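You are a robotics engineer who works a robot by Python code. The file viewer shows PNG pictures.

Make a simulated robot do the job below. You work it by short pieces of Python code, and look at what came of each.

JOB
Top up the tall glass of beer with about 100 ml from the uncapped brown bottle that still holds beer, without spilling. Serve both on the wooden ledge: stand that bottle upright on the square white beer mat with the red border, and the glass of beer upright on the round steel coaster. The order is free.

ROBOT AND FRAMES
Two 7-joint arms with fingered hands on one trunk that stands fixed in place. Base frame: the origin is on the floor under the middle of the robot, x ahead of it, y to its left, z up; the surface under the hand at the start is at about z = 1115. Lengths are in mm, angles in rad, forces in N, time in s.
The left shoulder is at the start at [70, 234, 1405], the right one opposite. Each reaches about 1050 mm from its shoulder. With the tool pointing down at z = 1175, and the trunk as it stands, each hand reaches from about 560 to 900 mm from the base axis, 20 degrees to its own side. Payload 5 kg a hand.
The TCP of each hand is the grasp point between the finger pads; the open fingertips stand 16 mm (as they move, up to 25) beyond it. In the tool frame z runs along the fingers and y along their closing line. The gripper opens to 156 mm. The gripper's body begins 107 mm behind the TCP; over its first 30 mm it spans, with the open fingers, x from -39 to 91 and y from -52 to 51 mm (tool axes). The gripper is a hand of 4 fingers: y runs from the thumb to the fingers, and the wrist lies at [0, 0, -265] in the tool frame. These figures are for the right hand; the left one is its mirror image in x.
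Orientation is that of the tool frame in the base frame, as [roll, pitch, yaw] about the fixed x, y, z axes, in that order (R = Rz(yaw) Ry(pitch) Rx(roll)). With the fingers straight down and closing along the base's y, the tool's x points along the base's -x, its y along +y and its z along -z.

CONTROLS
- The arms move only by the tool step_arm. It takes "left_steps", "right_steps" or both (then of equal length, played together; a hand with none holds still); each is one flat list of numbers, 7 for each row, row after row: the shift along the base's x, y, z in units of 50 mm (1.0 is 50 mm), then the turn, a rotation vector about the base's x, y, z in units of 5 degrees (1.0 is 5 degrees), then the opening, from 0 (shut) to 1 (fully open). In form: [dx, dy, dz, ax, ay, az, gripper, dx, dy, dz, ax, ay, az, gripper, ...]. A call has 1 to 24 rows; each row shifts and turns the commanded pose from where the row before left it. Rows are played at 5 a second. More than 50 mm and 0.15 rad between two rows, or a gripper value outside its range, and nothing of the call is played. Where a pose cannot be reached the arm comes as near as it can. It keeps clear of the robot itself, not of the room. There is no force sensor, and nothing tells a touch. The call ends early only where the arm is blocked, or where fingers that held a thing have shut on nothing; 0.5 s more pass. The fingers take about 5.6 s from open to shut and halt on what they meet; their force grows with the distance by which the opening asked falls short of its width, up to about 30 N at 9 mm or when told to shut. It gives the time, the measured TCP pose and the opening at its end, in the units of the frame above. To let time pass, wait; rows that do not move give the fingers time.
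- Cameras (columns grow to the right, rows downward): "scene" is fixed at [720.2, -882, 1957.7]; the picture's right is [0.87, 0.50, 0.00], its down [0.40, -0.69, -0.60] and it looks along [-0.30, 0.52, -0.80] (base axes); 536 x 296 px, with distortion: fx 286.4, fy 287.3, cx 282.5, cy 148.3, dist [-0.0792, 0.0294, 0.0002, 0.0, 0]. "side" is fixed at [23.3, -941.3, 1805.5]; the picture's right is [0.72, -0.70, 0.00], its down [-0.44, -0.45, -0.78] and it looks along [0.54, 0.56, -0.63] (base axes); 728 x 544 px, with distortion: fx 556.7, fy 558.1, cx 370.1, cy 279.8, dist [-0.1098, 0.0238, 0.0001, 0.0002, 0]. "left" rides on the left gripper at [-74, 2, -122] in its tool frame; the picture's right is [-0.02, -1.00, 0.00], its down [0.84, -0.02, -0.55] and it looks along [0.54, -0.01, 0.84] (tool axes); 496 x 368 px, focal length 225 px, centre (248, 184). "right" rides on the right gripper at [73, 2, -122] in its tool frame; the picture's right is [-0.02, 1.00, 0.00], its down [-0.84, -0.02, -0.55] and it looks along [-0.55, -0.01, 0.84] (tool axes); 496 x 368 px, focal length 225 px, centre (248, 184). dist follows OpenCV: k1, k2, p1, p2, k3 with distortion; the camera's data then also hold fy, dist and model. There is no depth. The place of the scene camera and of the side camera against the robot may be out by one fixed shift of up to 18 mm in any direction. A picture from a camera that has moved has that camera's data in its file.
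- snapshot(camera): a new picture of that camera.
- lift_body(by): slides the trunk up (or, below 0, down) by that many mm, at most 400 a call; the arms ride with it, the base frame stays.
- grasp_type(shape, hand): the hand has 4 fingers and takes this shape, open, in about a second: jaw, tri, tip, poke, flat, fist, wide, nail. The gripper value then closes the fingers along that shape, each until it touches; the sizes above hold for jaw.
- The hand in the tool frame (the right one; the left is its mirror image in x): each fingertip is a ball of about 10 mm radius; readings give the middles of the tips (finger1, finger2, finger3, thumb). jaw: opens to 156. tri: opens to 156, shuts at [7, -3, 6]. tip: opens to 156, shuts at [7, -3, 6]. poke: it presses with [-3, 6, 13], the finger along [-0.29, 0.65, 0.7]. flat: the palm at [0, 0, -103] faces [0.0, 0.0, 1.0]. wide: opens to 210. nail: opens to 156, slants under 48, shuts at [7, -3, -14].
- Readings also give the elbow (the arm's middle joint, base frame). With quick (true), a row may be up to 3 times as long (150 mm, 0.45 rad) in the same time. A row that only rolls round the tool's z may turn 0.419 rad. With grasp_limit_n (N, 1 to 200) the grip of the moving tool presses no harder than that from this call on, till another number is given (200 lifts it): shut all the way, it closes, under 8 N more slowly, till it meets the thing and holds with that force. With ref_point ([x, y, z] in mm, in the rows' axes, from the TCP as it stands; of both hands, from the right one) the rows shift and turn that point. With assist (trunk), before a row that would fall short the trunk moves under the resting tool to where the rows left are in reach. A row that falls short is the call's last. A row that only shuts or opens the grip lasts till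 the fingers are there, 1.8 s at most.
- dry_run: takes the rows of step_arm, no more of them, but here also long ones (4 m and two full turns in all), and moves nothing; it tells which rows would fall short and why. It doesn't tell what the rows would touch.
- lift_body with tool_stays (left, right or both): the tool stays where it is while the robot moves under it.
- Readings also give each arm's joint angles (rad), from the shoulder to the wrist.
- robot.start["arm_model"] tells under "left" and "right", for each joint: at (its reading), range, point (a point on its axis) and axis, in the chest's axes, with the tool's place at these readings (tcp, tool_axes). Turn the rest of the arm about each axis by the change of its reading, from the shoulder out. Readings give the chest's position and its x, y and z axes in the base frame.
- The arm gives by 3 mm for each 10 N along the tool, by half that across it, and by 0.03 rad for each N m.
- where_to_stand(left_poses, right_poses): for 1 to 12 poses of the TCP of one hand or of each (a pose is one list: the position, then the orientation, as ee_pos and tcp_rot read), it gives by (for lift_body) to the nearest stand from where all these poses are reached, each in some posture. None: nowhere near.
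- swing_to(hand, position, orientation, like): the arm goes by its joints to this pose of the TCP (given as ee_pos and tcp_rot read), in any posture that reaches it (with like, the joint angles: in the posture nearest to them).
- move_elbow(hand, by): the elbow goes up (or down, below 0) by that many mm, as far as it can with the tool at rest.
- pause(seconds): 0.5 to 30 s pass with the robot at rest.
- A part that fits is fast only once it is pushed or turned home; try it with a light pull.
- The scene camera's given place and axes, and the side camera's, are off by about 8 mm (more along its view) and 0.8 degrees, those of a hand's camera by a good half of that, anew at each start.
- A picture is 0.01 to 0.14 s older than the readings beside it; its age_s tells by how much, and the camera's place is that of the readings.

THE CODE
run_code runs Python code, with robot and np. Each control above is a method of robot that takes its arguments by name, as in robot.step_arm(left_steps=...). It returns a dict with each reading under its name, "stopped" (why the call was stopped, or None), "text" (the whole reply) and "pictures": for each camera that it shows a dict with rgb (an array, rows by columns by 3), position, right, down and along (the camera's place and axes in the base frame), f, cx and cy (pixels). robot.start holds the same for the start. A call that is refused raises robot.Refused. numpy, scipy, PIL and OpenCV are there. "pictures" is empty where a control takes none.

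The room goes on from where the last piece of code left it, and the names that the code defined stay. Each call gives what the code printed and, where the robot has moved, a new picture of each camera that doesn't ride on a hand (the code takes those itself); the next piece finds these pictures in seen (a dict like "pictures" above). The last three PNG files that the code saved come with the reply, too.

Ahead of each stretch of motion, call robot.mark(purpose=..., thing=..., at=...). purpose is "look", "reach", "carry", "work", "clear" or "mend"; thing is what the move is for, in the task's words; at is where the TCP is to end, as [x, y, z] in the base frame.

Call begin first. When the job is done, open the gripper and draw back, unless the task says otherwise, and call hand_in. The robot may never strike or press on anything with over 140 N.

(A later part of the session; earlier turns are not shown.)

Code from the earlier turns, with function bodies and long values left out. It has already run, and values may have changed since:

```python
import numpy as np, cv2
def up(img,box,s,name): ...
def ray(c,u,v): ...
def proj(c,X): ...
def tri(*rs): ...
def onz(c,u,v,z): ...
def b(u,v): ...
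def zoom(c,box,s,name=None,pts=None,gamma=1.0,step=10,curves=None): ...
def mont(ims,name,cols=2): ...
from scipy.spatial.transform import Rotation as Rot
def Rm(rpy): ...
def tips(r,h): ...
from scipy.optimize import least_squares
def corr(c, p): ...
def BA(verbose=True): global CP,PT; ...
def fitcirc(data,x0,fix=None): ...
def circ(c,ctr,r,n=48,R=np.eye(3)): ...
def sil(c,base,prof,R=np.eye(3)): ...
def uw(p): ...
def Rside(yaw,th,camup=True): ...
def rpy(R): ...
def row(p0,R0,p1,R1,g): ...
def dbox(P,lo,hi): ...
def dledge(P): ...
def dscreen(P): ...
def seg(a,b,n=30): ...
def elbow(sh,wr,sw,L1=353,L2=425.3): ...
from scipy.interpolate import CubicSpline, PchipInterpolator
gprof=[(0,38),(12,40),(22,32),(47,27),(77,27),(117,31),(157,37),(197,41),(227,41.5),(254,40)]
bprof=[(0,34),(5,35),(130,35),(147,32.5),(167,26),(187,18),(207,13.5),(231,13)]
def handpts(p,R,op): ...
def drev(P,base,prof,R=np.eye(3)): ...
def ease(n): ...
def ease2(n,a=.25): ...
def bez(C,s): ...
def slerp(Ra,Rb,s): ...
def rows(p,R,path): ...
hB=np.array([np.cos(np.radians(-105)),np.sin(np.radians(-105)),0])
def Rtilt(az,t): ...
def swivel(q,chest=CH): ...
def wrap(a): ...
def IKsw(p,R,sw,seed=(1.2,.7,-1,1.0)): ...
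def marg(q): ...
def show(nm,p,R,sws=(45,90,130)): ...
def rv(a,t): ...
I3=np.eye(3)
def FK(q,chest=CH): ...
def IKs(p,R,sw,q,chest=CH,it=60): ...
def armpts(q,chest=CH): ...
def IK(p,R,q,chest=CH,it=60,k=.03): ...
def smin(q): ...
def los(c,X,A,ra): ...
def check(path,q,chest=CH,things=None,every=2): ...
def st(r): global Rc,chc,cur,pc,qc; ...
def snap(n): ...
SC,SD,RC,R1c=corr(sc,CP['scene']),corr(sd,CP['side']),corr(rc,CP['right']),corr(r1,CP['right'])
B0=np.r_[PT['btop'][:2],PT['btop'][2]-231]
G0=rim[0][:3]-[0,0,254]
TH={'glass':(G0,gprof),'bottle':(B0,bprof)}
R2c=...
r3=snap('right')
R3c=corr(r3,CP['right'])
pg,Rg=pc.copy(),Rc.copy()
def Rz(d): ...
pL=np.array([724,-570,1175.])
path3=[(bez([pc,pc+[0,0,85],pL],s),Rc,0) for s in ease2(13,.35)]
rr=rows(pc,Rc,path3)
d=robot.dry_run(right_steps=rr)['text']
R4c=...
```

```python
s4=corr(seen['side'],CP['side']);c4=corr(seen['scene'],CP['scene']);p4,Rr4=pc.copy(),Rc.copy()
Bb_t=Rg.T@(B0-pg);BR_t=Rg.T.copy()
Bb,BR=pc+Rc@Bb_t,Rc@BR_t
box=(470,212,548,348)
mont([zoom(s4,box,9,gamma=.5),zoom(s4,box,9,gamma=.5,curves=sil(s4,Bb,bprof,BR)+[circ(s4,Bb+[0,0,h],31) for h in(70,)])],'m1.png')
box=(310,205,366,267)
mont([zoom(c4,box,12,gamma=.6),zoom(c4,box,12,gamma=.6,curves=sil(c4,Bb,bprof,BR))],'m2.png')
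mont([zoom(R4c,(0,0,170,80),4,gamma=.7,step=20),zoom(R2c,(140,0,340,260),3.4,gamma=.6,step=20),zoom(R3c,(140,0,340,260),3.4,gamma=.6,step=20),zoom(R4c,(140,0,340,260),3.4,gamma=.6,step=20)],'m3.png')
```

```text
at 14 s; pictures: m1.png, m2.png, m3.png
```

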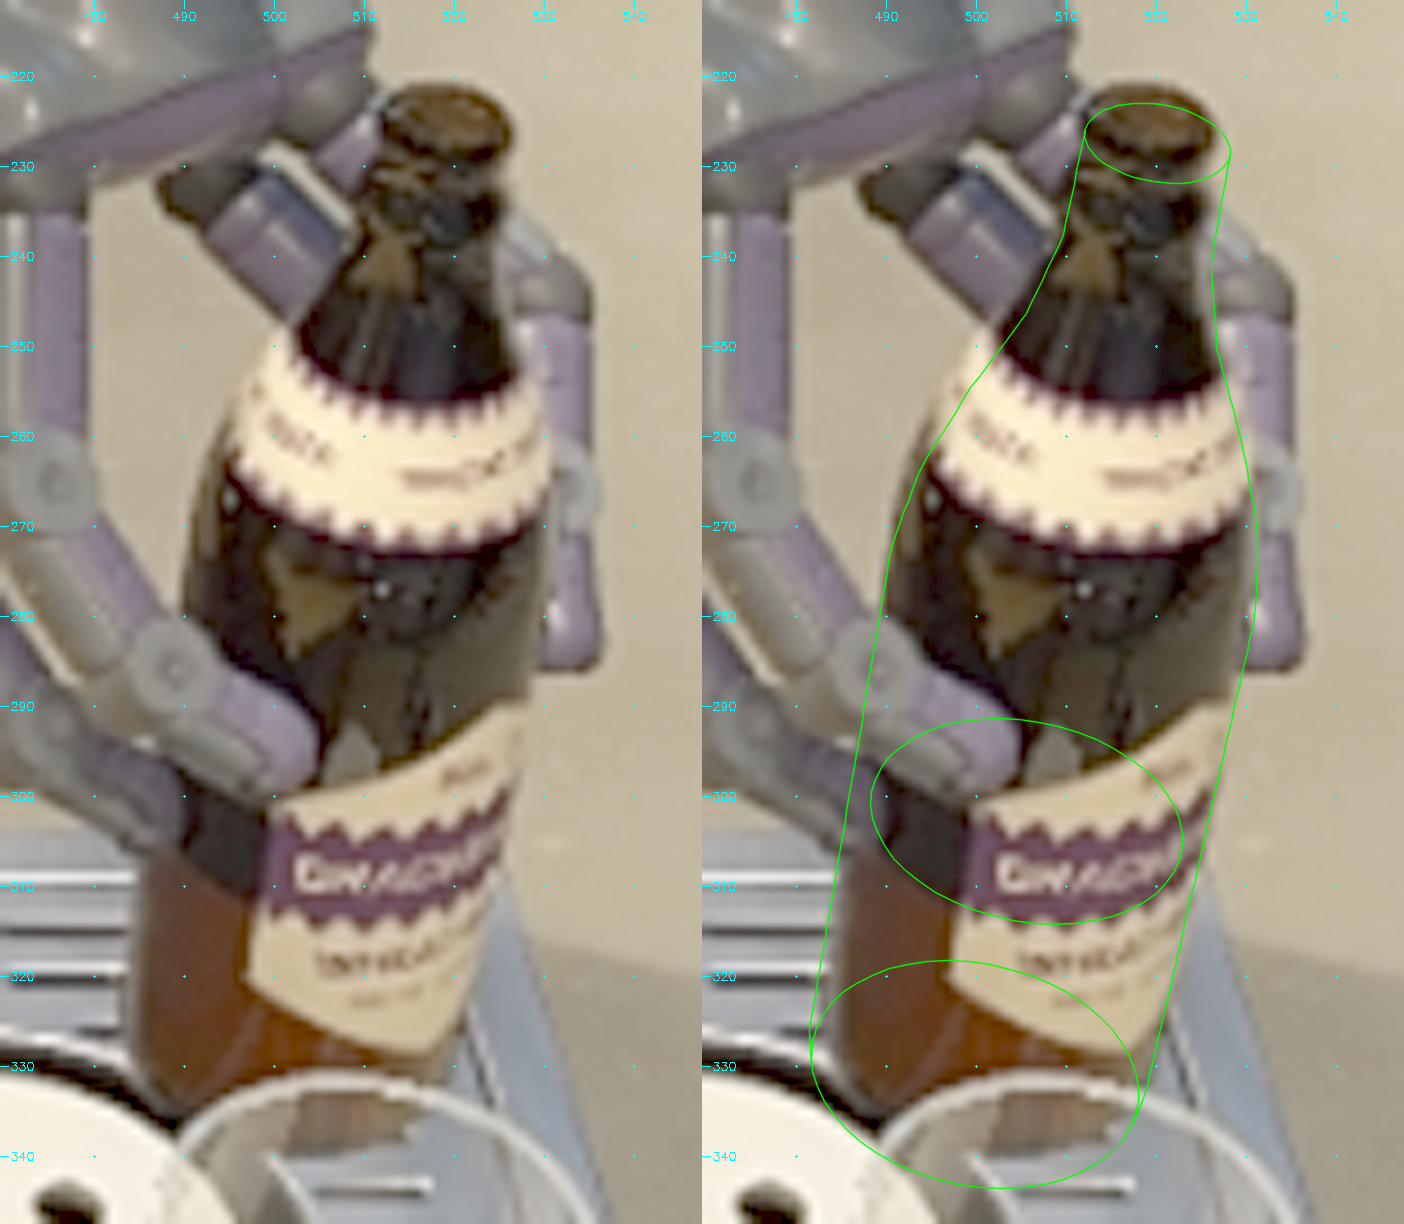

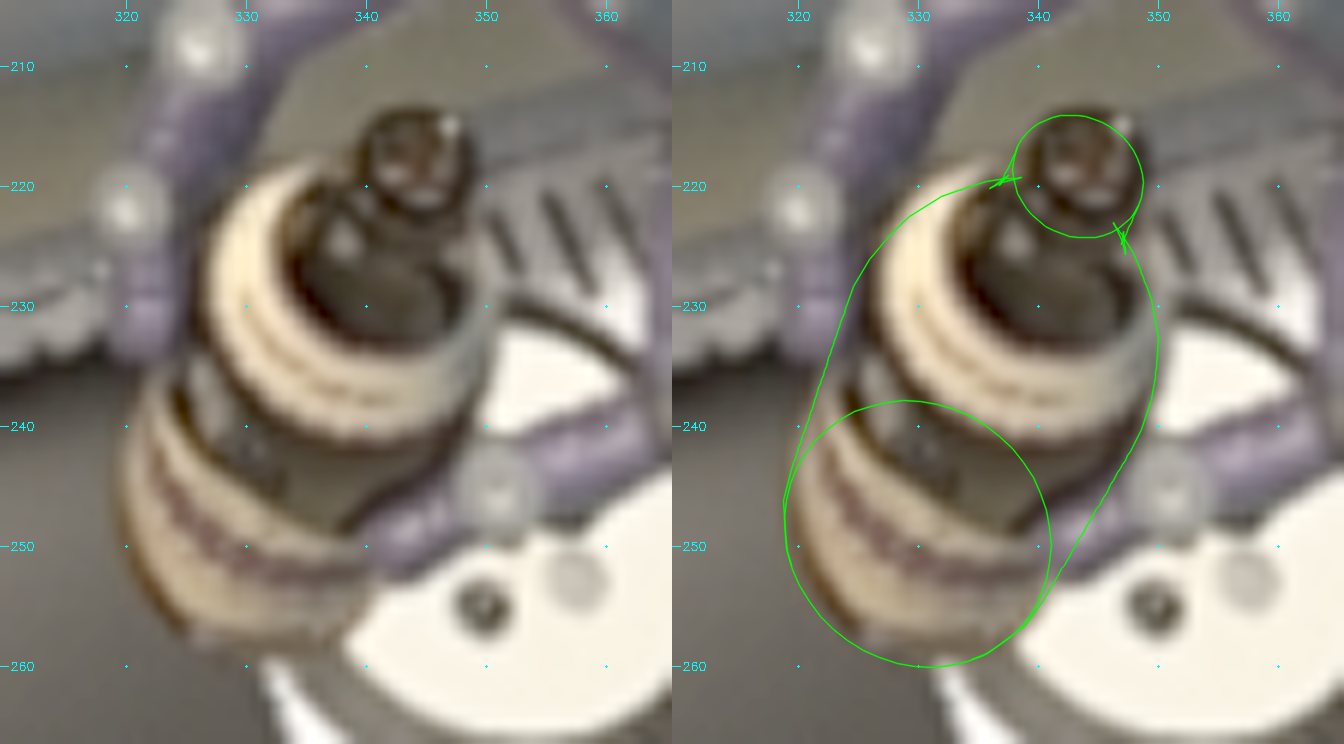

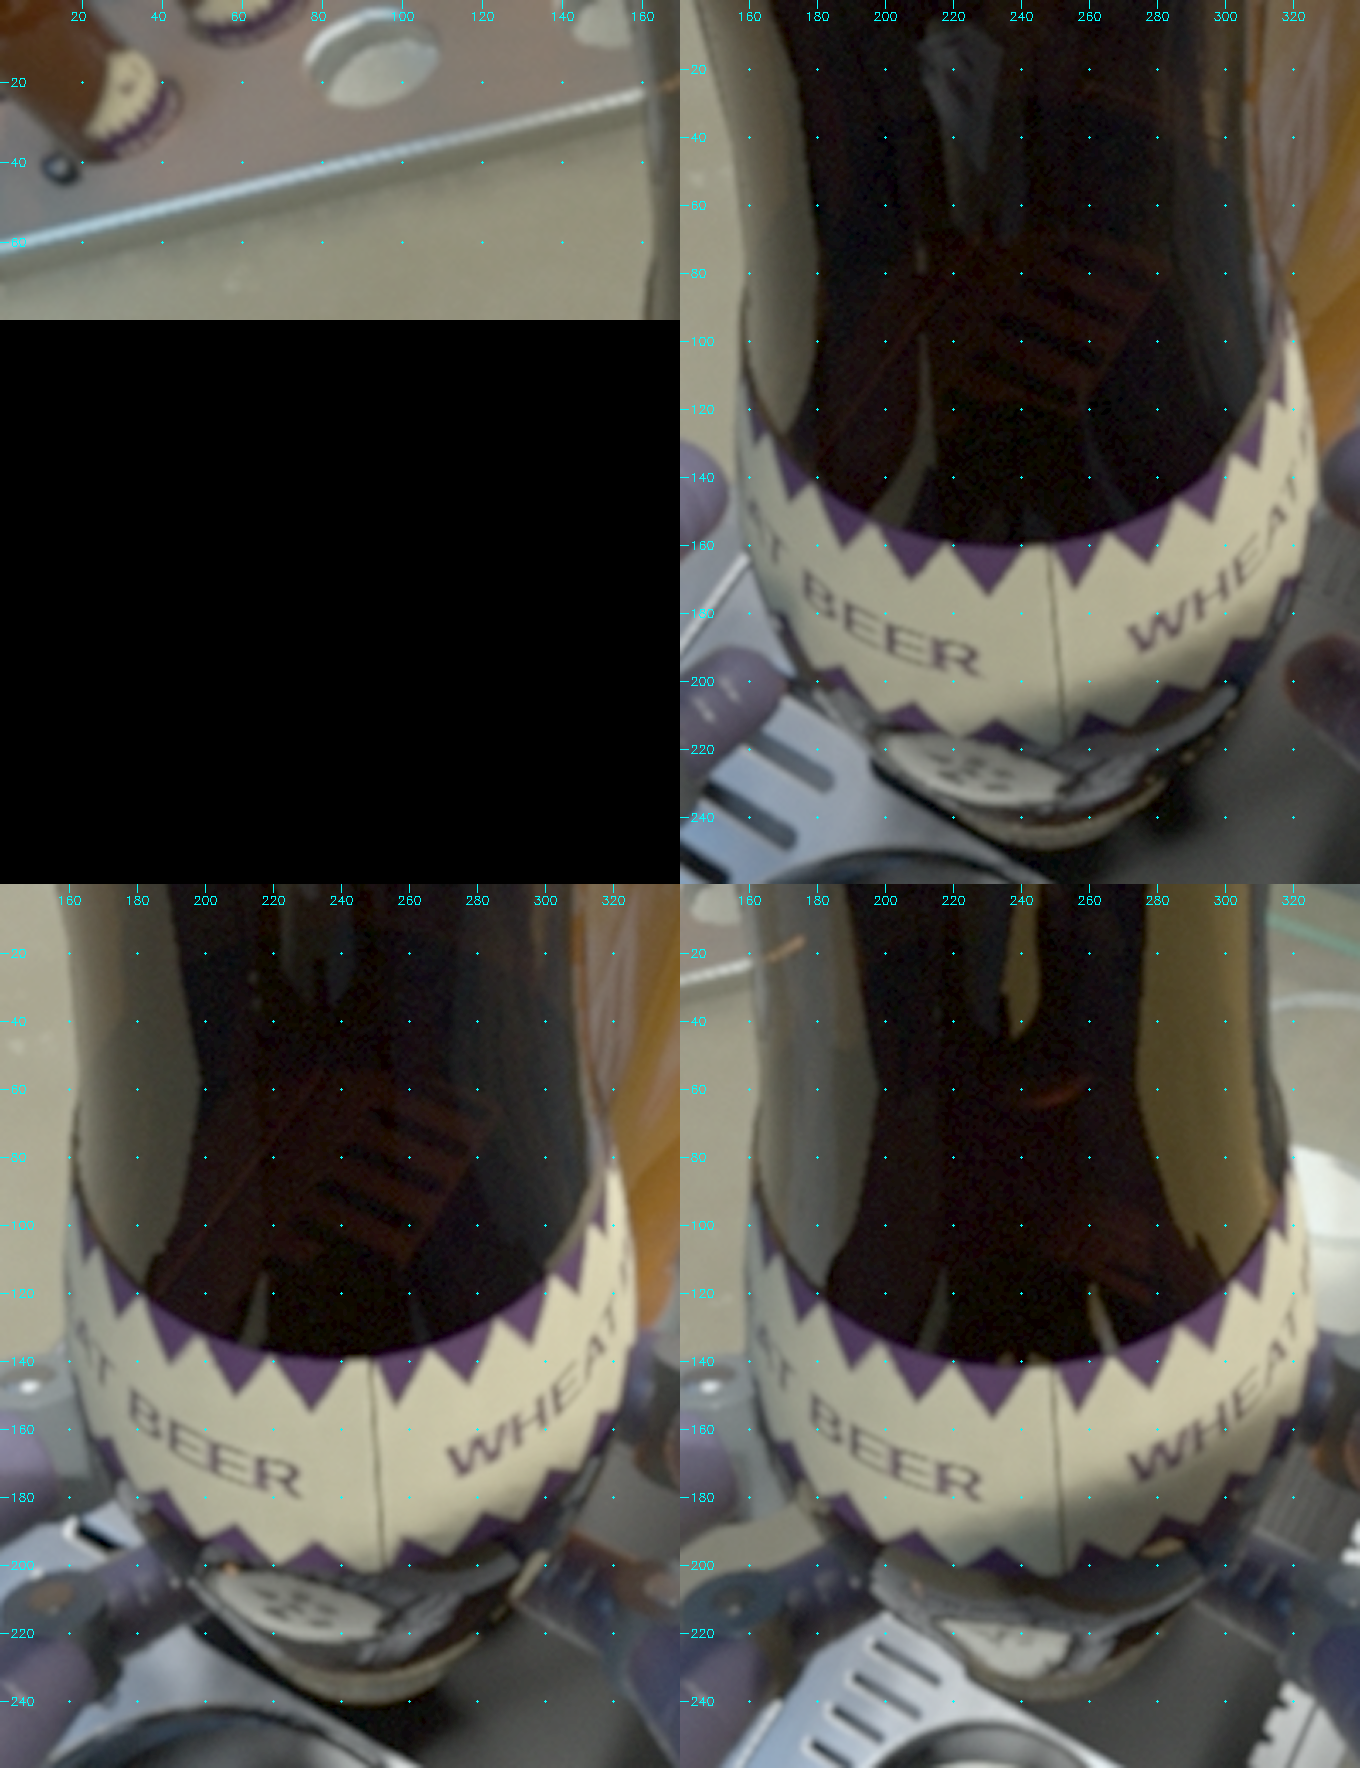

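```python
def silres(c,uvs,base,R,hs,rs):
    out=[]
    for uv in uvs:
        o,d=ray(c,*uv);o=R.T@(o-base);d=R.T@d
        t=(hs-o[2])/d[2];X=o[:2]+t[:,None]*d[:2];n=np.hypot(*X.T);e=n-rs
        e=np.where(t>5,e,1e3)
        k=np.argmin(e/np.maximum(t,5))
        nn=X[k]/n[k];sc_=1/np.sqrt(1+((nn@d[:2])/d[2])**2)
        out.append(e[k]*sc_/t[k]*c['f'])
    return out
HK=np.array([0,5,120,135,150,165,180,195,210,231.]);hs_=np.linspace(0,231,232)
u_s4=[(511.6,225),(509.7,233),(507.5,241),(502,247.5),(497,254),(492.5,261),(490,272),(484.3,312),(483,325),(486,333),(505,340),(515,338),(526.6,226),(525.2,235),(525,243),(526.8,251),(530,259),(531,266),(529.5,280),(527.5,296),(524,312),(521,326),(519,221)]
u_c4=[(344,213.5),(349,218),(340.3,215.5),(351,231),(348.5,241),(326.3,228),(331,220.5),(319.3,246),(323,256),(331,259.4),(339,256.3)]
u_r2=[(146,0),(152,25),(157,50),(159,80),(157.5,100),(156,125),(159,155),(168,185),(185,212),(306,20),(308,50),(313,76),(321,95),(327,130),(323,168),(310,198),(290,225),(247,249.3)]
u_r4=[(160,0),(162,30),(162,60),(160,90),(159.5,120),(165,158),(178,185),(310,0),(311,30),(314,55),(322,88),(327,120),(320,160),(305,190),(248,240)]
u_sd=[(495.6,309),(503,304.2),(510.2,310),(470,390),(473,397),(480,401.3),(478.5,340),(513.8,346),(474,365)]
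u_r1=[(247.5,137),(243,149),(232,154),(221,150),(205.5,103),(215,93.3),(202.3,118),(243,112)]
def fb(x):
    rs=PchipInterpolator(HK,np.r_[x[0]-3,x[0],x[0],x[1:8]])(hs_);hs=hs_.copy();hs[:60]+=x[8]*np.linspace(1,0,60)
    b=B0+x[9:12];Rb=Rot.from_rotvec([x[15],x[16],0]).as_matrix();bb=Bb+x[12:15]+[0,0,105]-Rb@[0,0,105]
    return np.r_[np.array(silres(s4,u_s4,bb,Rb,hs,rs)+silres(c4,u_c4,bb,Rb,hs,rs)+silres(SD,u_sd,b,I3,hs,rs)+silres(R1c,u_r1,b,I3,hs,rs))/.6,np.array(silres(R2c,u_r2,b+x[17:20],I3,hs,rs)+silres(R4c,u_r4,bb+x[17:20],Rb,hs,rs))/2,x[17:20]/1.5,x[8]/5]
o=least_squares(fb,np.r_[34,34,32,28,23,18,14.5,13,np.zeros(12)],x_scale=np.r_[np.ones(15),.01,.01,1,1,1],diff_step=None,loss='soft_l1')
x=o.x;print(x.round(2),np.degrees(x[15:17]).round(2),np.std(o.fun))
BH=231-x[8];bprof=[(max(0,h-x[8]) if h>10 else h,r) for h,r in zip(HK,np.r_[x[0]-3,x[0],x[0],x[1:8]])];print(BH,np.round(bprof,1))
Rb=Rot.from_rotvec([x[15],x[16],0]).as_matrix();bb=Bb+x[12:15]+[0,0,105]-Rb@[0,0,105-x[8]]
Bb_t=Rr4.T@(bb-p4);BR_t=Rr4.T@Rb;mouth_t=Bb_t+BR_t[:,2]*BH;print(Bb_t,mouth_t,'standing base z',B0[2]+x[11]+x[8])
lv=fitcirc([(s4,[(488,306.5),(493,309.5),(497.5,311.7)])],[*(bb+Rb[:,2]*70),x[0]-3],{0:(bb+Rb[:,2]*70)[0],1:(bb+Rb[:,2]*70)[1],3:x[0]-3});print('level',lv,lv[0][2]-bb[2])
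hh=np.arange(7,BH,.5);ri=np.interp(hh,*np.array(bprof).T)-3.2;ri[hh>BH-25]=np.minimum(ri[hh>BH-25],np.interp(hh[hh>BH-25],[BH-25,BH],[11,8.8]))
print('cap',(np.pi*ri**2).sum()*.5/1e3,'now',(np.pi*ri[hh<lv[0][2]-bb[2]]**2).sum()*.5/1e3)
def keep(t,head=0):
    t=np.radians(t);d=((BH-hh)*np.cos(t)-ri[-1]*np.sin(t)+head)/np.sin(t);d=np.clip(d/ri,-1,1)
    return (ri**2*(np.pi-np.arccos(d)+d*np.sqrt(1-d*d))).sum()*.5/1e3
print({t:(round(keep(t)),round(keep(t,3))) for t in range(76,100,2)})
box=(470,212,548,348)
mont([zoom(s4,box,7,gamma=.5,curves=sil(s4,bb,bprof,Rb)),zoom(R4c,(140,0,340,260),3.4,gamma=.6,step=20,curves=sil(R4c,bb+x[17:20],bprof,Rb))],'m1.png')
```

```text
[34.86 34.16 32.49 28.46 21.88 15.62 12.74 12.    3.5  -0.56  0.9   2.22  0.5   1.07  3.02 -0.02  0.    1.17 -0.67  3.37] [-1.32  0.05] 0.6706384471330421
227.50265548689964 [[  0.   31.9]
 [  5.   34.9]
 [116.5  34.9]
 [131.5  34.2]
 [146.5  32.5]
 [161.5  28.5]
 [176.5  21.9]
 [191.5  15.6]
 [206.5  12.7]
 [227.5  12. ]]
[-72.53146806  -0.15732712  64.50863564] [100.99046362   1.21198345 -82.6162177 ] standing base z 906.3911876365913
level (array([ 721.8, -571.9, 1142.5,   31.9]), 1.93) 62.4647719376826
cap 515.5607275974722 now 174.80410442266776
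{76: (458, 475), 78: (435, 456), 80: (402, 429), 82: (358, 389), 84: (310, 343), 86: (260, 294), 88: (209, 243), 90: (160, 192), 92: (113, 143), 94: (70, 98), 96: (36, 58), 98: (16, 31)}
at 14 s; pictures: m1.png
```

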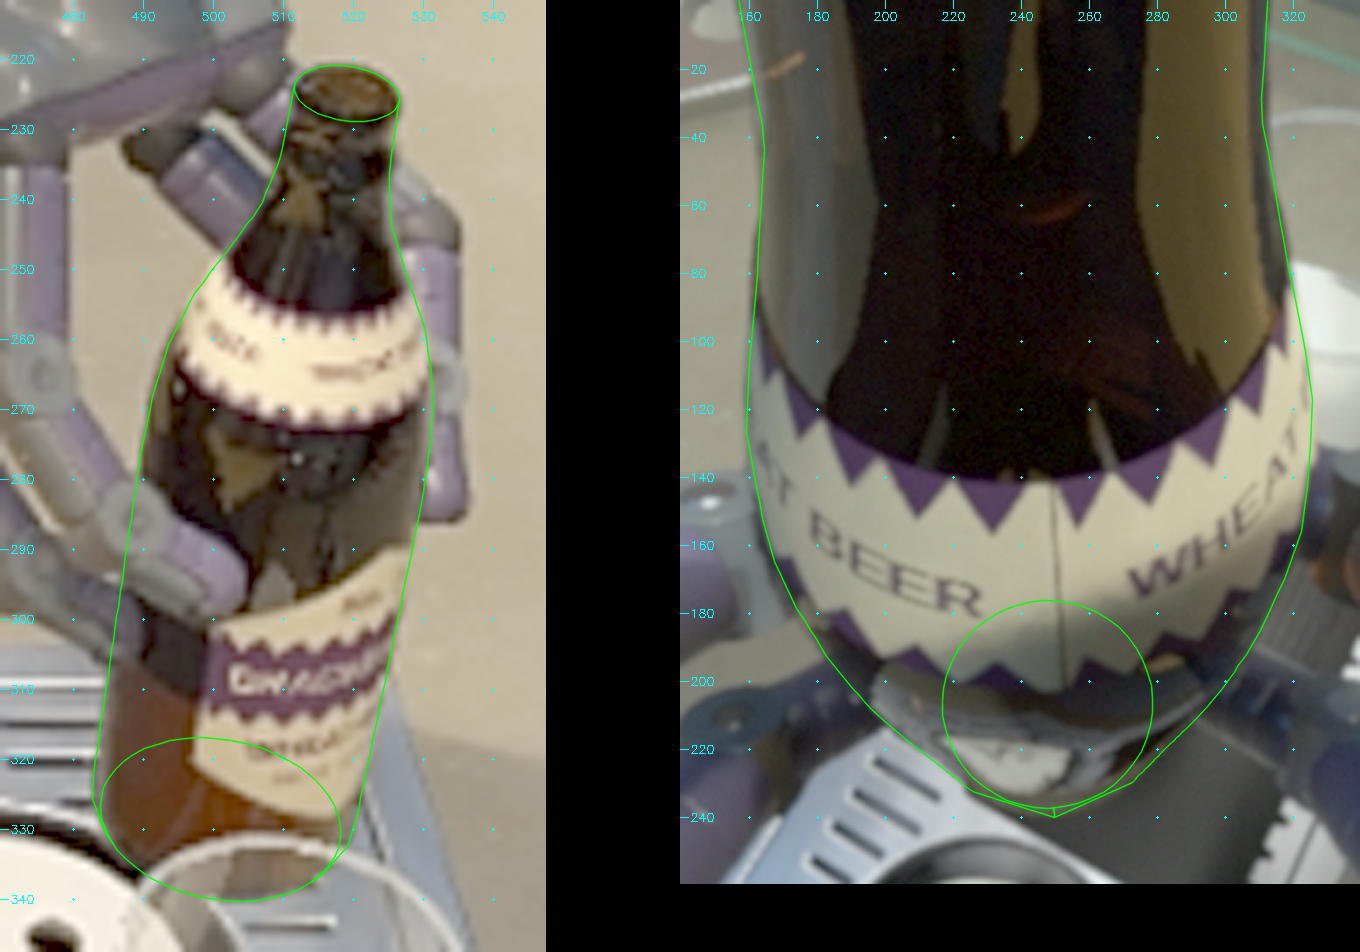

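```python
box=(462,325,545,465)
mont([zoom(s4,box,8,gamma=.9),zoom(s4,box,8,gamma=.9,curves=sil(s4,G0,gprof)+[circ(s4,[*G0[:2],1100],38)])],'m1.png')
zoom(s4,(476,340,542,405),18,'m2.png',step=5)
from scipy.ndimage import map_coordinates
def lvlprof(c,ctr,zs,rfun=lambda z:38.,span=35):
    e=c['position']-ctr;a0=np.arctan2(e[1],e[0]);an=a0+np.radians(np.linspace(-span,span,29));img=c['rgb'].astype(float);out=[]
    for z in zs:
        r=rfun(z);uv=proj(c,np.c_[ctr[0]+r*np.cos(an),ctr[1]+r*np.sin(an),z+0*an])
        out.append([map_coordinates(img[...,k],[uv[:,1],uv[:,0]],order=1).mean() for k in range(3)])
    return np.array(out)
zs=np.arange(1080,1125,2.);print(np.c_[zs,lvlprof(s4,G0,zs).round(),lvlprof(SD,G0,zs).round()])
```

```text
[[1080.  126.   74.   43.  131.   77.   44.]
 [1082.  126.   74.   42.  131.   76.   43.]
 [1084.  126.   73.   40.  130.   75.   41.]
 [1086.  125.   73.   39.  129.   75.   40.]
 [1088.  125.   77.   43.  129.   79.   44.]
 [1090.  134.   94.   62.  137.   96.   63.]
 [1092.  146.  117.   88.  150.  119.   89.]
 [1094.  144.  122.   95.  147.  125.   98.]
 [1096.  138.  121.   95.  141.  124.   97.]
 [1098.  136.  120.   93.  138.  123.   96.]
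 [1100.  137.  122.   95.  137.  122.   95.]
 [1102.  164.  148.  121.  155.  140.  112.]
 [1104.  209.  194.  164.  197.  182.  153.]
 [1106.  236.  222.  191.  235.  220.  189.]
 [1108.  237.  222.  191.  241.  226.  194.]
 [1110.  236.  221.  190.  240.  225.  193.]
 [1112.  236.  222.  190.  240.  226.  193.]
 [1114.  237.  223.  191.  241.  227.  195.]
 [1116.  238.  224.  193.  243.  228.  196.]
 [1118.  239.  225.  194.  244.  229.  198.]
 [1120.  240.  226.  195.  245.  231.  199.]
 [1122.  241.  227.  196.  246.  232.  201.]
 [1124.  243.  228.  198.  247.  233.  202.]]
at 14 s; pictures: m1.png, m2.png
```

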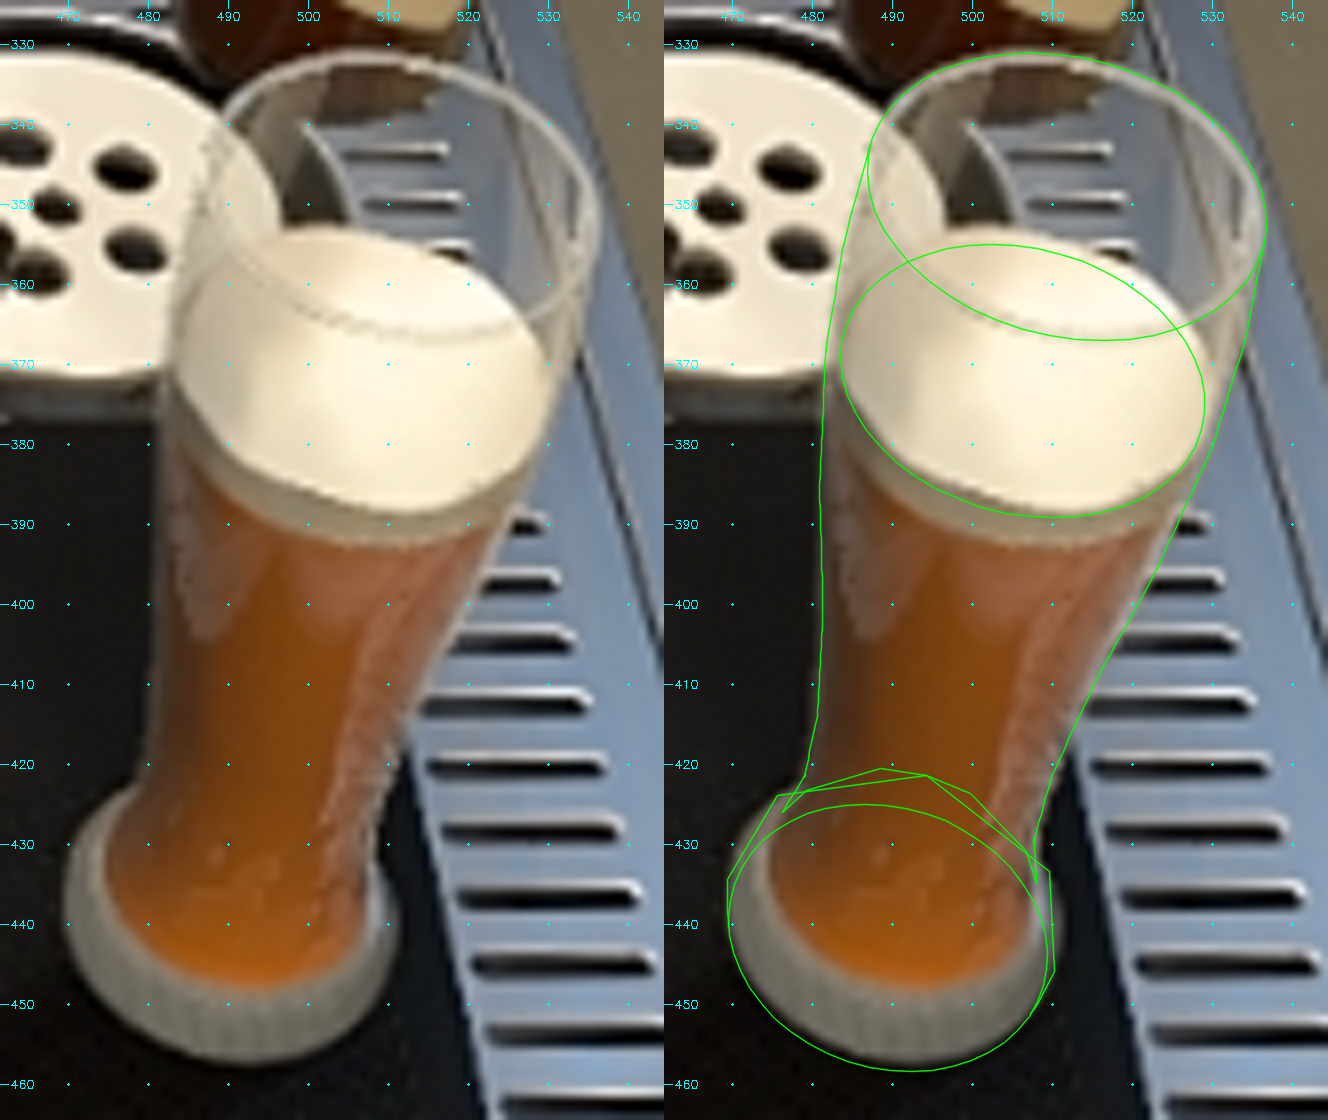

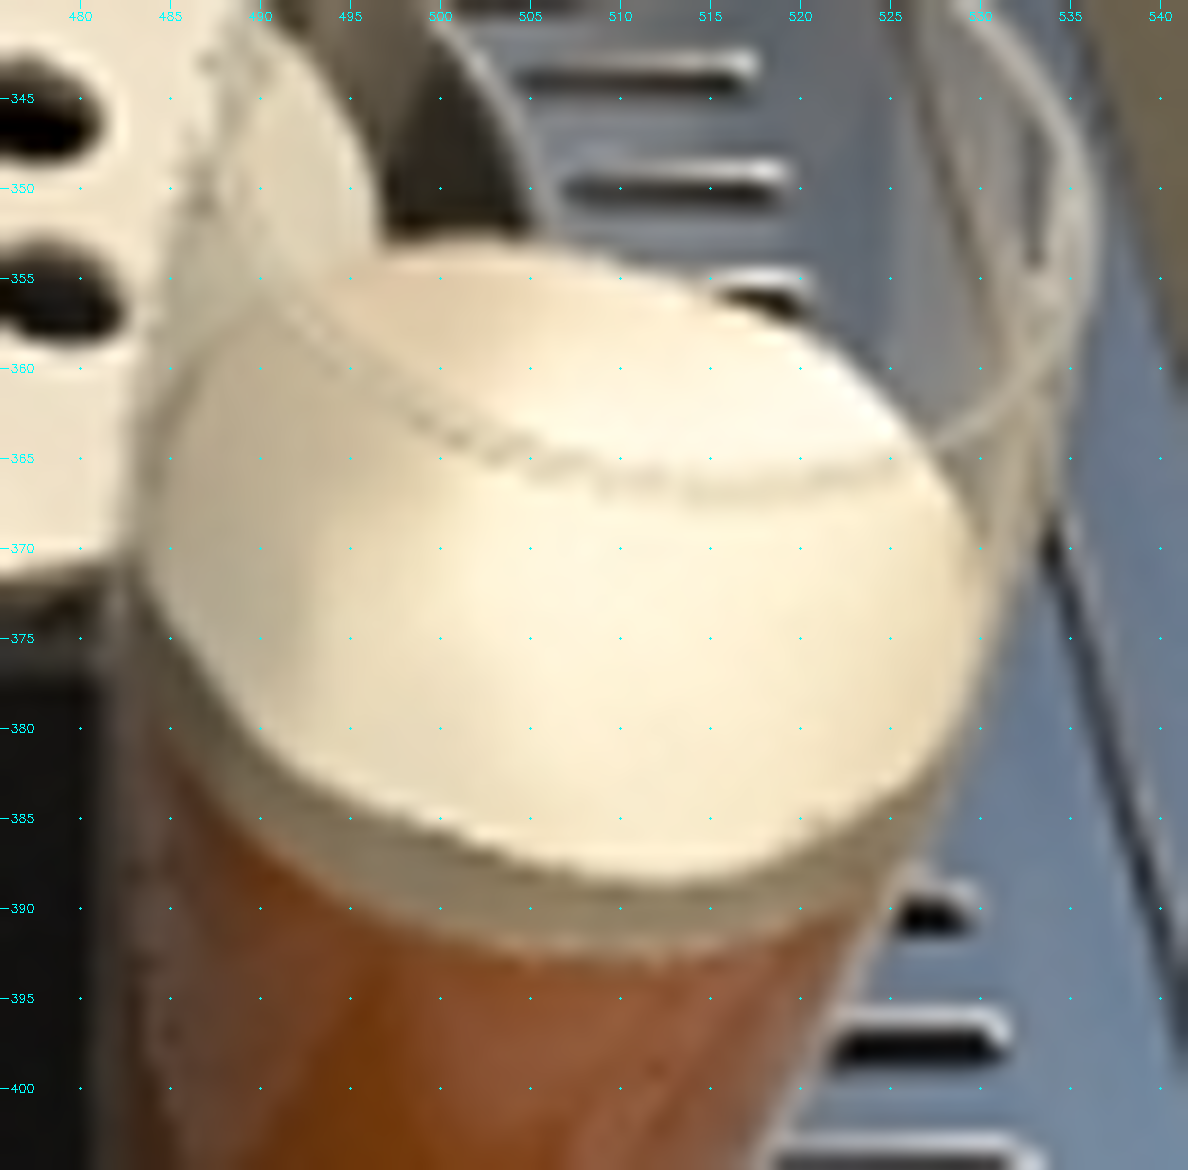

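```python
def rin(z): return float(np.interp(z,[1060,1090,1103,1115,1135,1155],[34,37.3,38.3,38.9,39,38.2]))
def level_(c,ctr=None,dz=0):
    ctr=G0 if ctr is None else ctr
    zs=np.arange(1070,1156,.25);Pp=lvlprof(c,ctr,zs+dz,lambda z:rin(z-dz),30)
    g=Pp[:,1]/Pp[:,0];lo=g[:20].mean();thr=(lo+.88)/2;k=int(np.argmax(g>thr));zb=np.interp(thr,g[k-1:k+1],zs[k-1:k+1])
    L=Pp.sum(1);dL=np.gradient(L);k2=k+16+int(np.argmax(dL[k+16:]));return round(float(zb),1),float(zs[k2])
def vol(z0,z1): z=np.linspace(z0,z1,30);return float(np.mean([np.pi*rin(a)**2 for a in z])*(z1-z0)/1e3)
L0=level_(s4);print(L0,level_(SD),vol(L0[0],L0[0]+21.7))
AZP=-165;dP=np.array([np.cos(np.radians(AZP)),np.sin(np.radians(AZP)),0]);RIM=G0+[0,0,254]
ax=(Rc@BR_t)[:,2];Rup=Rot.from_rotvec(np.cross(ax,[0,0,1.])).as_matrix()@Rc
def pourpose(t):
    R=Rtilt(AZP,t)@Rz(-15)@Rup;m=RIM-10*dP+[0,0,29+max(0,90-t)*1.0];return m-R@mouth_t,R
def botpts(p,R):
    h=np.linspace(0,BH,40);return p+(Bb_t+h[:,None]*BR_t[:,2])@R.T,np.interp(h,*np.array(bprof).T)
def tiltnow(): a=Rc@BR_t[:,2];return float(np.degrees(np.arccos(a[2])))
pe,Re=pourpose(80)
path4=[(pc+(pe-pc)*np.array([s**1.3,s**1.3,s])+[0,0,14*np.sin(np.pi*s)],Rtilt(AZP,80*s)@Rz(-15*s*s)@slerp(Rc,Rup,s),0) for s in ease2(20,.4)]
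q=check(path4,qc,chc,things={'glass':TH['glass']},every=3)
print([int((drev(botpts(p,R)[0],G0,gprof)-botpts(p,R)[1]).min()) for p,R,g in path4+[(*pourpose(t),0) for t in(85,90,95)]])
rr=rows(pc,Rc,path4);d=robot.dry_run(right_steps=rr)['text'];print(d)
if d.startswith('every') and min((drev(botpts(p,R)[0],G0,gprof)-botpts(p,R)[1]).min() for p,R,g in path4)>10:
    robot.mark(purpose='work',thing='pour beer from the brown bottle into the tall glass',at=[float(v) for v in pourpose(93)[0].round()])
    st(robot.step_arm(right_steps=rr));print(tiltnow(),pc+Rc@mouth_t-RIM)
    s5=corr(snap('side'),CP['side']);c5=corr(snap('scene'),CP['scene']);R5c=corr(snap('right'),CP['right']);print(level_(s5))
    def bsil(c): return sil(c,pc+Rc@Bb_t,bprof,Rc@BR_t)
    mont([zoom(s5,(440,230,590,410),4.5,gamma=.7,curves=bsil(s5)),zoom(c5,(260,190,410,296),4.5,gamma=.7,curves=bsil(c5))],'m1.png')
    mont([zoom(R4c,(0,0,496,368),1.4,gamma=.6,step=40),zoom(R5c,(0,0,496,368),1.4,gamma=.6,step=40)],'r.png')
```

```text
(1089.8, 1103.25) (1089.8, 1104.75) 98.82671122390947
0 [ 723. -569. 1177.] q [ 1.69  0.68 -1.88  0.82 -2.18  1.79  0.32] err0.000 sw 69 ledge 103 scr 440 LH 219 {'glass': 50}
3 [ 724. -571. 1180.] q [ 1.74  0.75 -1.91  0.92 -2.14  1.74  0.41] err0.000 sw 69 ledge 104 scr 429 LH 232 {'glass': 48}
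6 [ 729. -577. 1187.] q [ 1.79  0.9  -1.88  1.11 -2.12  1.61  0.61] err0.000 sw 74 ledge 107 scr 395 LH 230 {'glass': 42}
9 [ 736. -587. 1189.] q [ 1.81  1.08 -1.83  1.29 -2.14  1.43  0.83] err0.000 sw 79 ledge 114 scr 356 LH 235 {'glass': 41}
12 [ 745. -599. 1185.] q [ 1.77  1.24 -1.78  1.42 -2.16  1.2   1.05] err0.000 sw 82 ledge 123 scr 323 LH 257 {'glass': 48}
15 [ 753. -609. 1177.] q [ 1.71  1.36 -1.74  1.48 -2.17  0.96  1.22] err0.000 sw 83 ledge 129 scr 300 LH 287 {'glass': 52}
18 [ 756. -614. 1174.] q [ 1.67  1.4  -1.72  1.49 -2.17  0.85  1.29] err0.000 sw 83 ledge 131 scr 291 LH 302 {'glass': 53}
19 [ 756. -614. 1174.] q [ 1.66  1.4  -1.71  1.49 -2.17  0.85  1.29] err0.000 sw 83 ledge 131 scr 290 LH 303 {'glass': 53}
[50, 51, 52, 54, 55, 56, 57, 58, 57, 55, 52, 47, 41, 35, 28, 23, 18, 16, 14, 14, 14, 13, 16]
rows 20 max mm 5.5 max deg 6.4
every row is in reach
right fingertips at the last pose, as now bent (base frame): [[734.0, -606.0, 1136.0], [764.0, -576.0, 1149.0], [785.0, -624.0, 1201.0], [756.0, -653.0, 1186.0]]
t 19.0 stopped None p [ 756.3 -614.3 1172.4] rpy [-2.316, 0.317, -2.376] w 54.0 q [ 1.616  1.393 -1.67   1.489 -2.189  0.855  1.299] sw 83 chest [   1.6   -0.6 1404.5] tips [[22.0, 38.7, 6.0], [-22.5, 39.9, 6.1], [-21.8, -33.7, 5.0], [23.4, -33.8, 5.9]]
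79.93706348342869 [ 9.68049895  2.86392806 37.9055839 ]
(1089.8, 1104.25)
at 19 s; pictures: scene, side, m1.png, r.png
```

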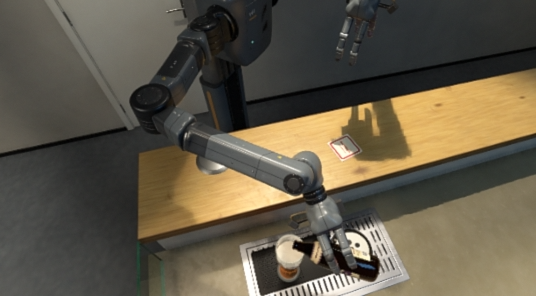

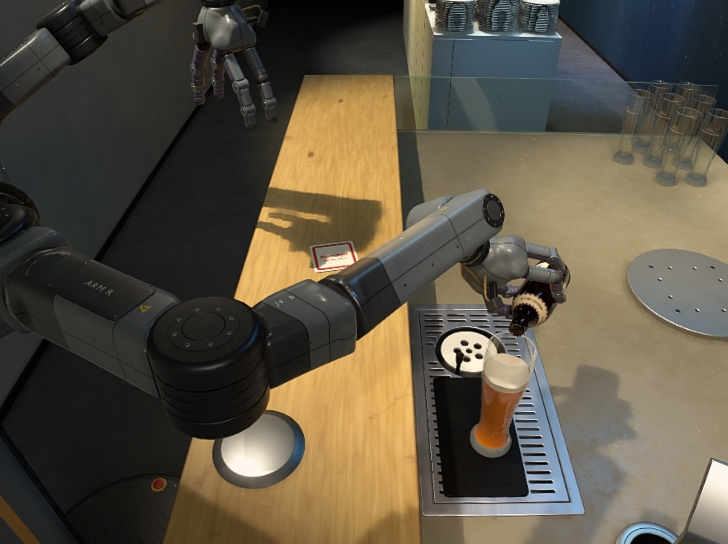

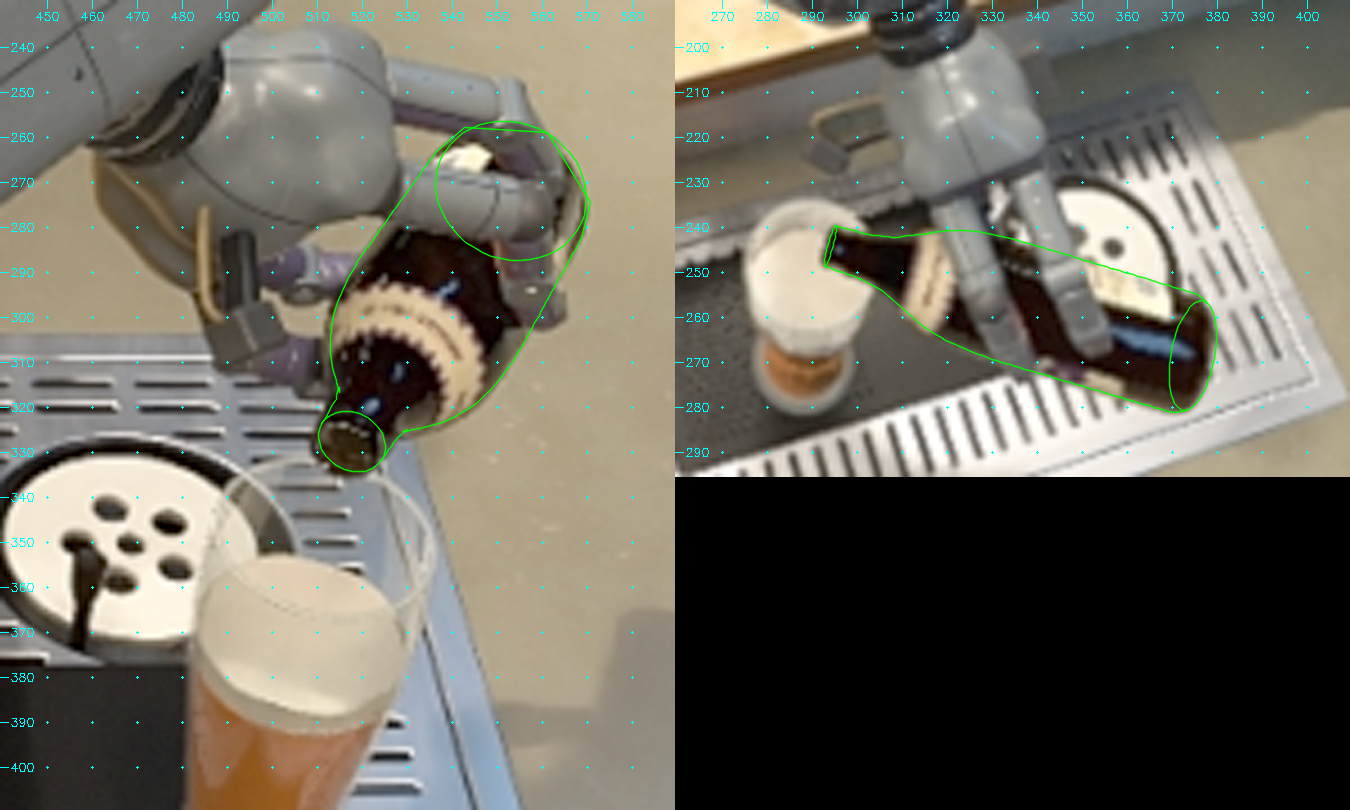

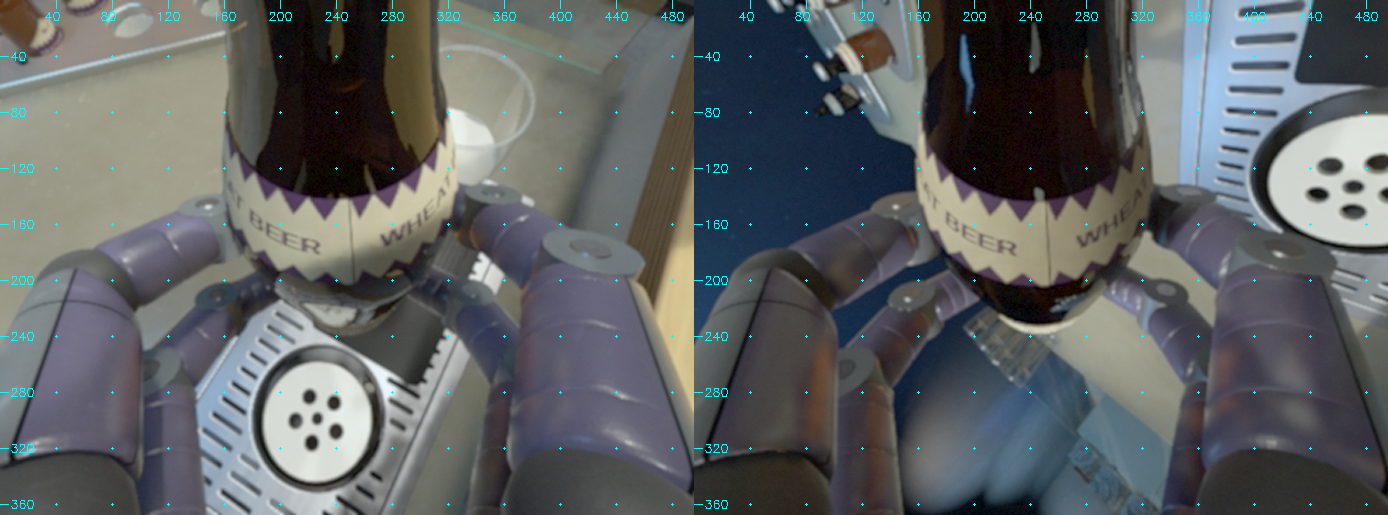

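```python
tcmd=80.;log=[];frames=[]
def tilt_to(t,n):
    global tcmd,cur,pc,Rc,qc,chc
    ts=np.linspace(tcmd,t,n+1);o=[]
    for a_,b_ in zip(ts,ts[1:]): o+=row(*pourpose(a_),*pourpose(b_),0)
    r=robot.step_arm(right_steps=[float(v) for v in o]);tcmd=t
    cur=r;pc=np.array(r['right_ee_pos']);Rc=Rm(r['right_tcp_rot']);qc=np.array(r['right_joint angles']);chc=np.array(r['chest position'])
    return meas(r)
def meas(r=None):
    if r is None or 'side' not in r['pictures']: r=robot.snapshot(camera='side')
    c=corr(r['pictures']['side'],CP['side']);L=level_(c);v=vol(L0[0],L[0])
    log.append((r.get('t'),tcmd,round(tiltnow(),2),L,round(v,1)));print(log[-1],r['stopped'],(pc+Rc@mouth_t-RIM).round(1));frames.append(c);return v,L
v,L=tilt_to(86,6)
while v<8 and L[1]<1112 and tcmd<92:
    v,L=tilt_to(tcmd+1,3)
mont([zoom(c,(470,305,550,405),5,gamma=.8) for c in frames[-6:]],'m1.png',3)
```

```text
(None, 86, 86.07, (1089.8, 1104.25), 0.0) None [ 9.9  3.  32.4]
(None, 87, 87.13, (1089.8, 1104.25), 0.0) None [ 8.5  4.5 31.2]
(None, 88, 87.97, (1089.8, 1104.25), 0.0) None [ 9.2  3.3 30.7]
(None, 89, 88.85, (1089.8, 1104.25), 0.0) None [ 9.5  2.9 30.4]
(None, 90, 90.1, (1089.8, 1104.25), 0.0) None [ 8.8  3.4 27.6]
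(None, 91, 90.95, (1089.9, 1104.25), 0.4) None [ 9.2  2.9 26.7]
(None, 92, 92.17, (1091.5, 1105.0), 7.5) None [11.1  2.8 28.7]
at 30 s; pictures: scene, side, m1.png
```

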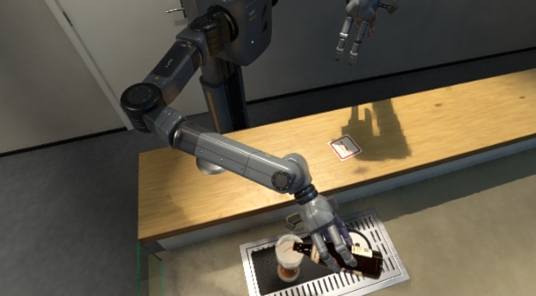

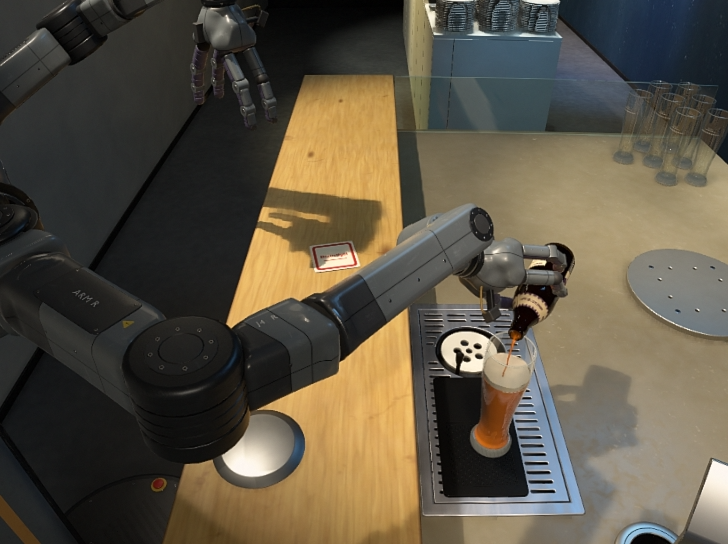

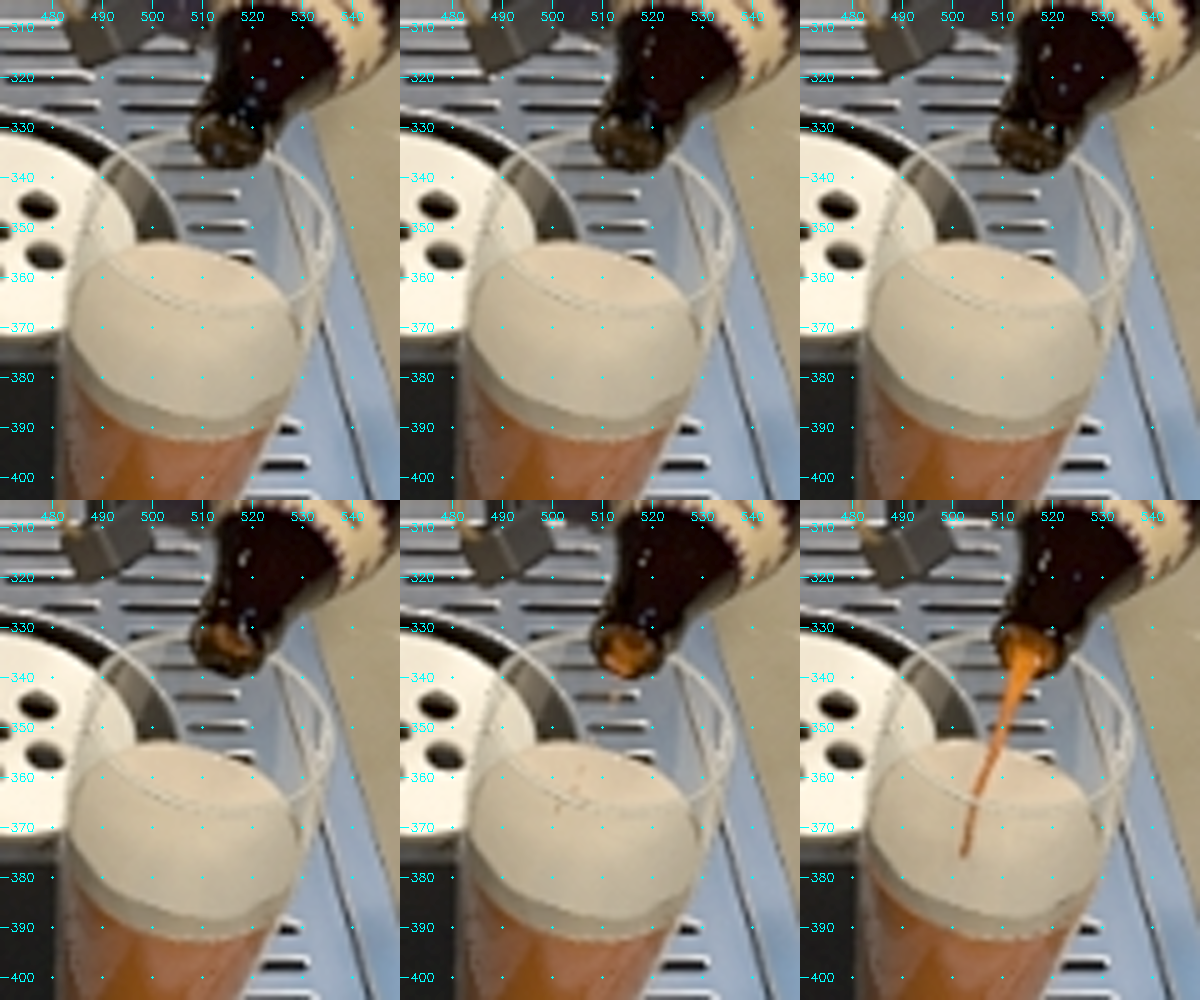

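```python
v,L=meas();vp=v;n=0
while v<94 and L[1]<1143 and n<40:
    n+=1;dv=v-vp;vp=v
    if (v<80 and dv<13) or (v>=80 and dv<.8):
        if tcmd>=102: break
        v,L=tilt_to(tcmd+.5,2)
    else: v,L=meas()
v,L=tilt_to(82,5)
mont([zoom(c,(470,305,550,405),5,gamma=.8) for c in frames[7::max(1,(len(frames)-7)//4)][:4]+frames[-2:]],'m1.png',3)
```

```text
(None, 92, 92.17, (1096.6, 1108.5), 30.1) None [11.1  2.8 28.7]
(None, 92.5, 92.3, (1097.4, 1109.75), 33.7) None [ 8.2  3.  28.2]
(None, 93.0, 92.95, (1098.2, 1109.75), 37.3) None [ 9.1  3.3 27.9]
(None, 93.5, 93.44, (1099.4, 1111.25), 42.8) None [ 8.2  3.3 27.4]
(None, 94.0, 94.07, (1101.4, 1113.0), 51.9) None [10.5  2.9 28.4]
(None, 94.5, 94.31, (1103.3, 1115.75), 60.6) None [ 9.3  2.6 27.3]
(None, 95.0, 94.72, (1104.8, 1117.5), 67.5) None [ 9.9  3.7 29. ]
(None, 95.5, 95.4, (1106.6, 1120.25), 75.9) None [ 9.8  3.1 29.3]
(None, 96.0, 95.69, (1108.1, 1123.25), 82.9) None [ 9.9  3.1 30.3]
(None, 96.0, 95.69, (1108.9, 1124.5), 86.6) None [ 9.9  3.1 30.3]
(None, 96.0, 95.69, (1109.3, 1124.75), 88.5) None [ 9.9  3.1 30.3]
(None, 96.0, 95.69, (1110.3, 1126.0), 93.2) None [ 9.9  3.1 30.3]
(None, 96.0, 95.69, (1110.7, 1127.0), 95.1) None [ 9.9  3.1 30.3]
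(None, 82, 82.0, (1112.1, 1127.75), 101.7) None [ 8.9  3.  36.8]
at 44 s; pictures: scene, side, m1.png
```

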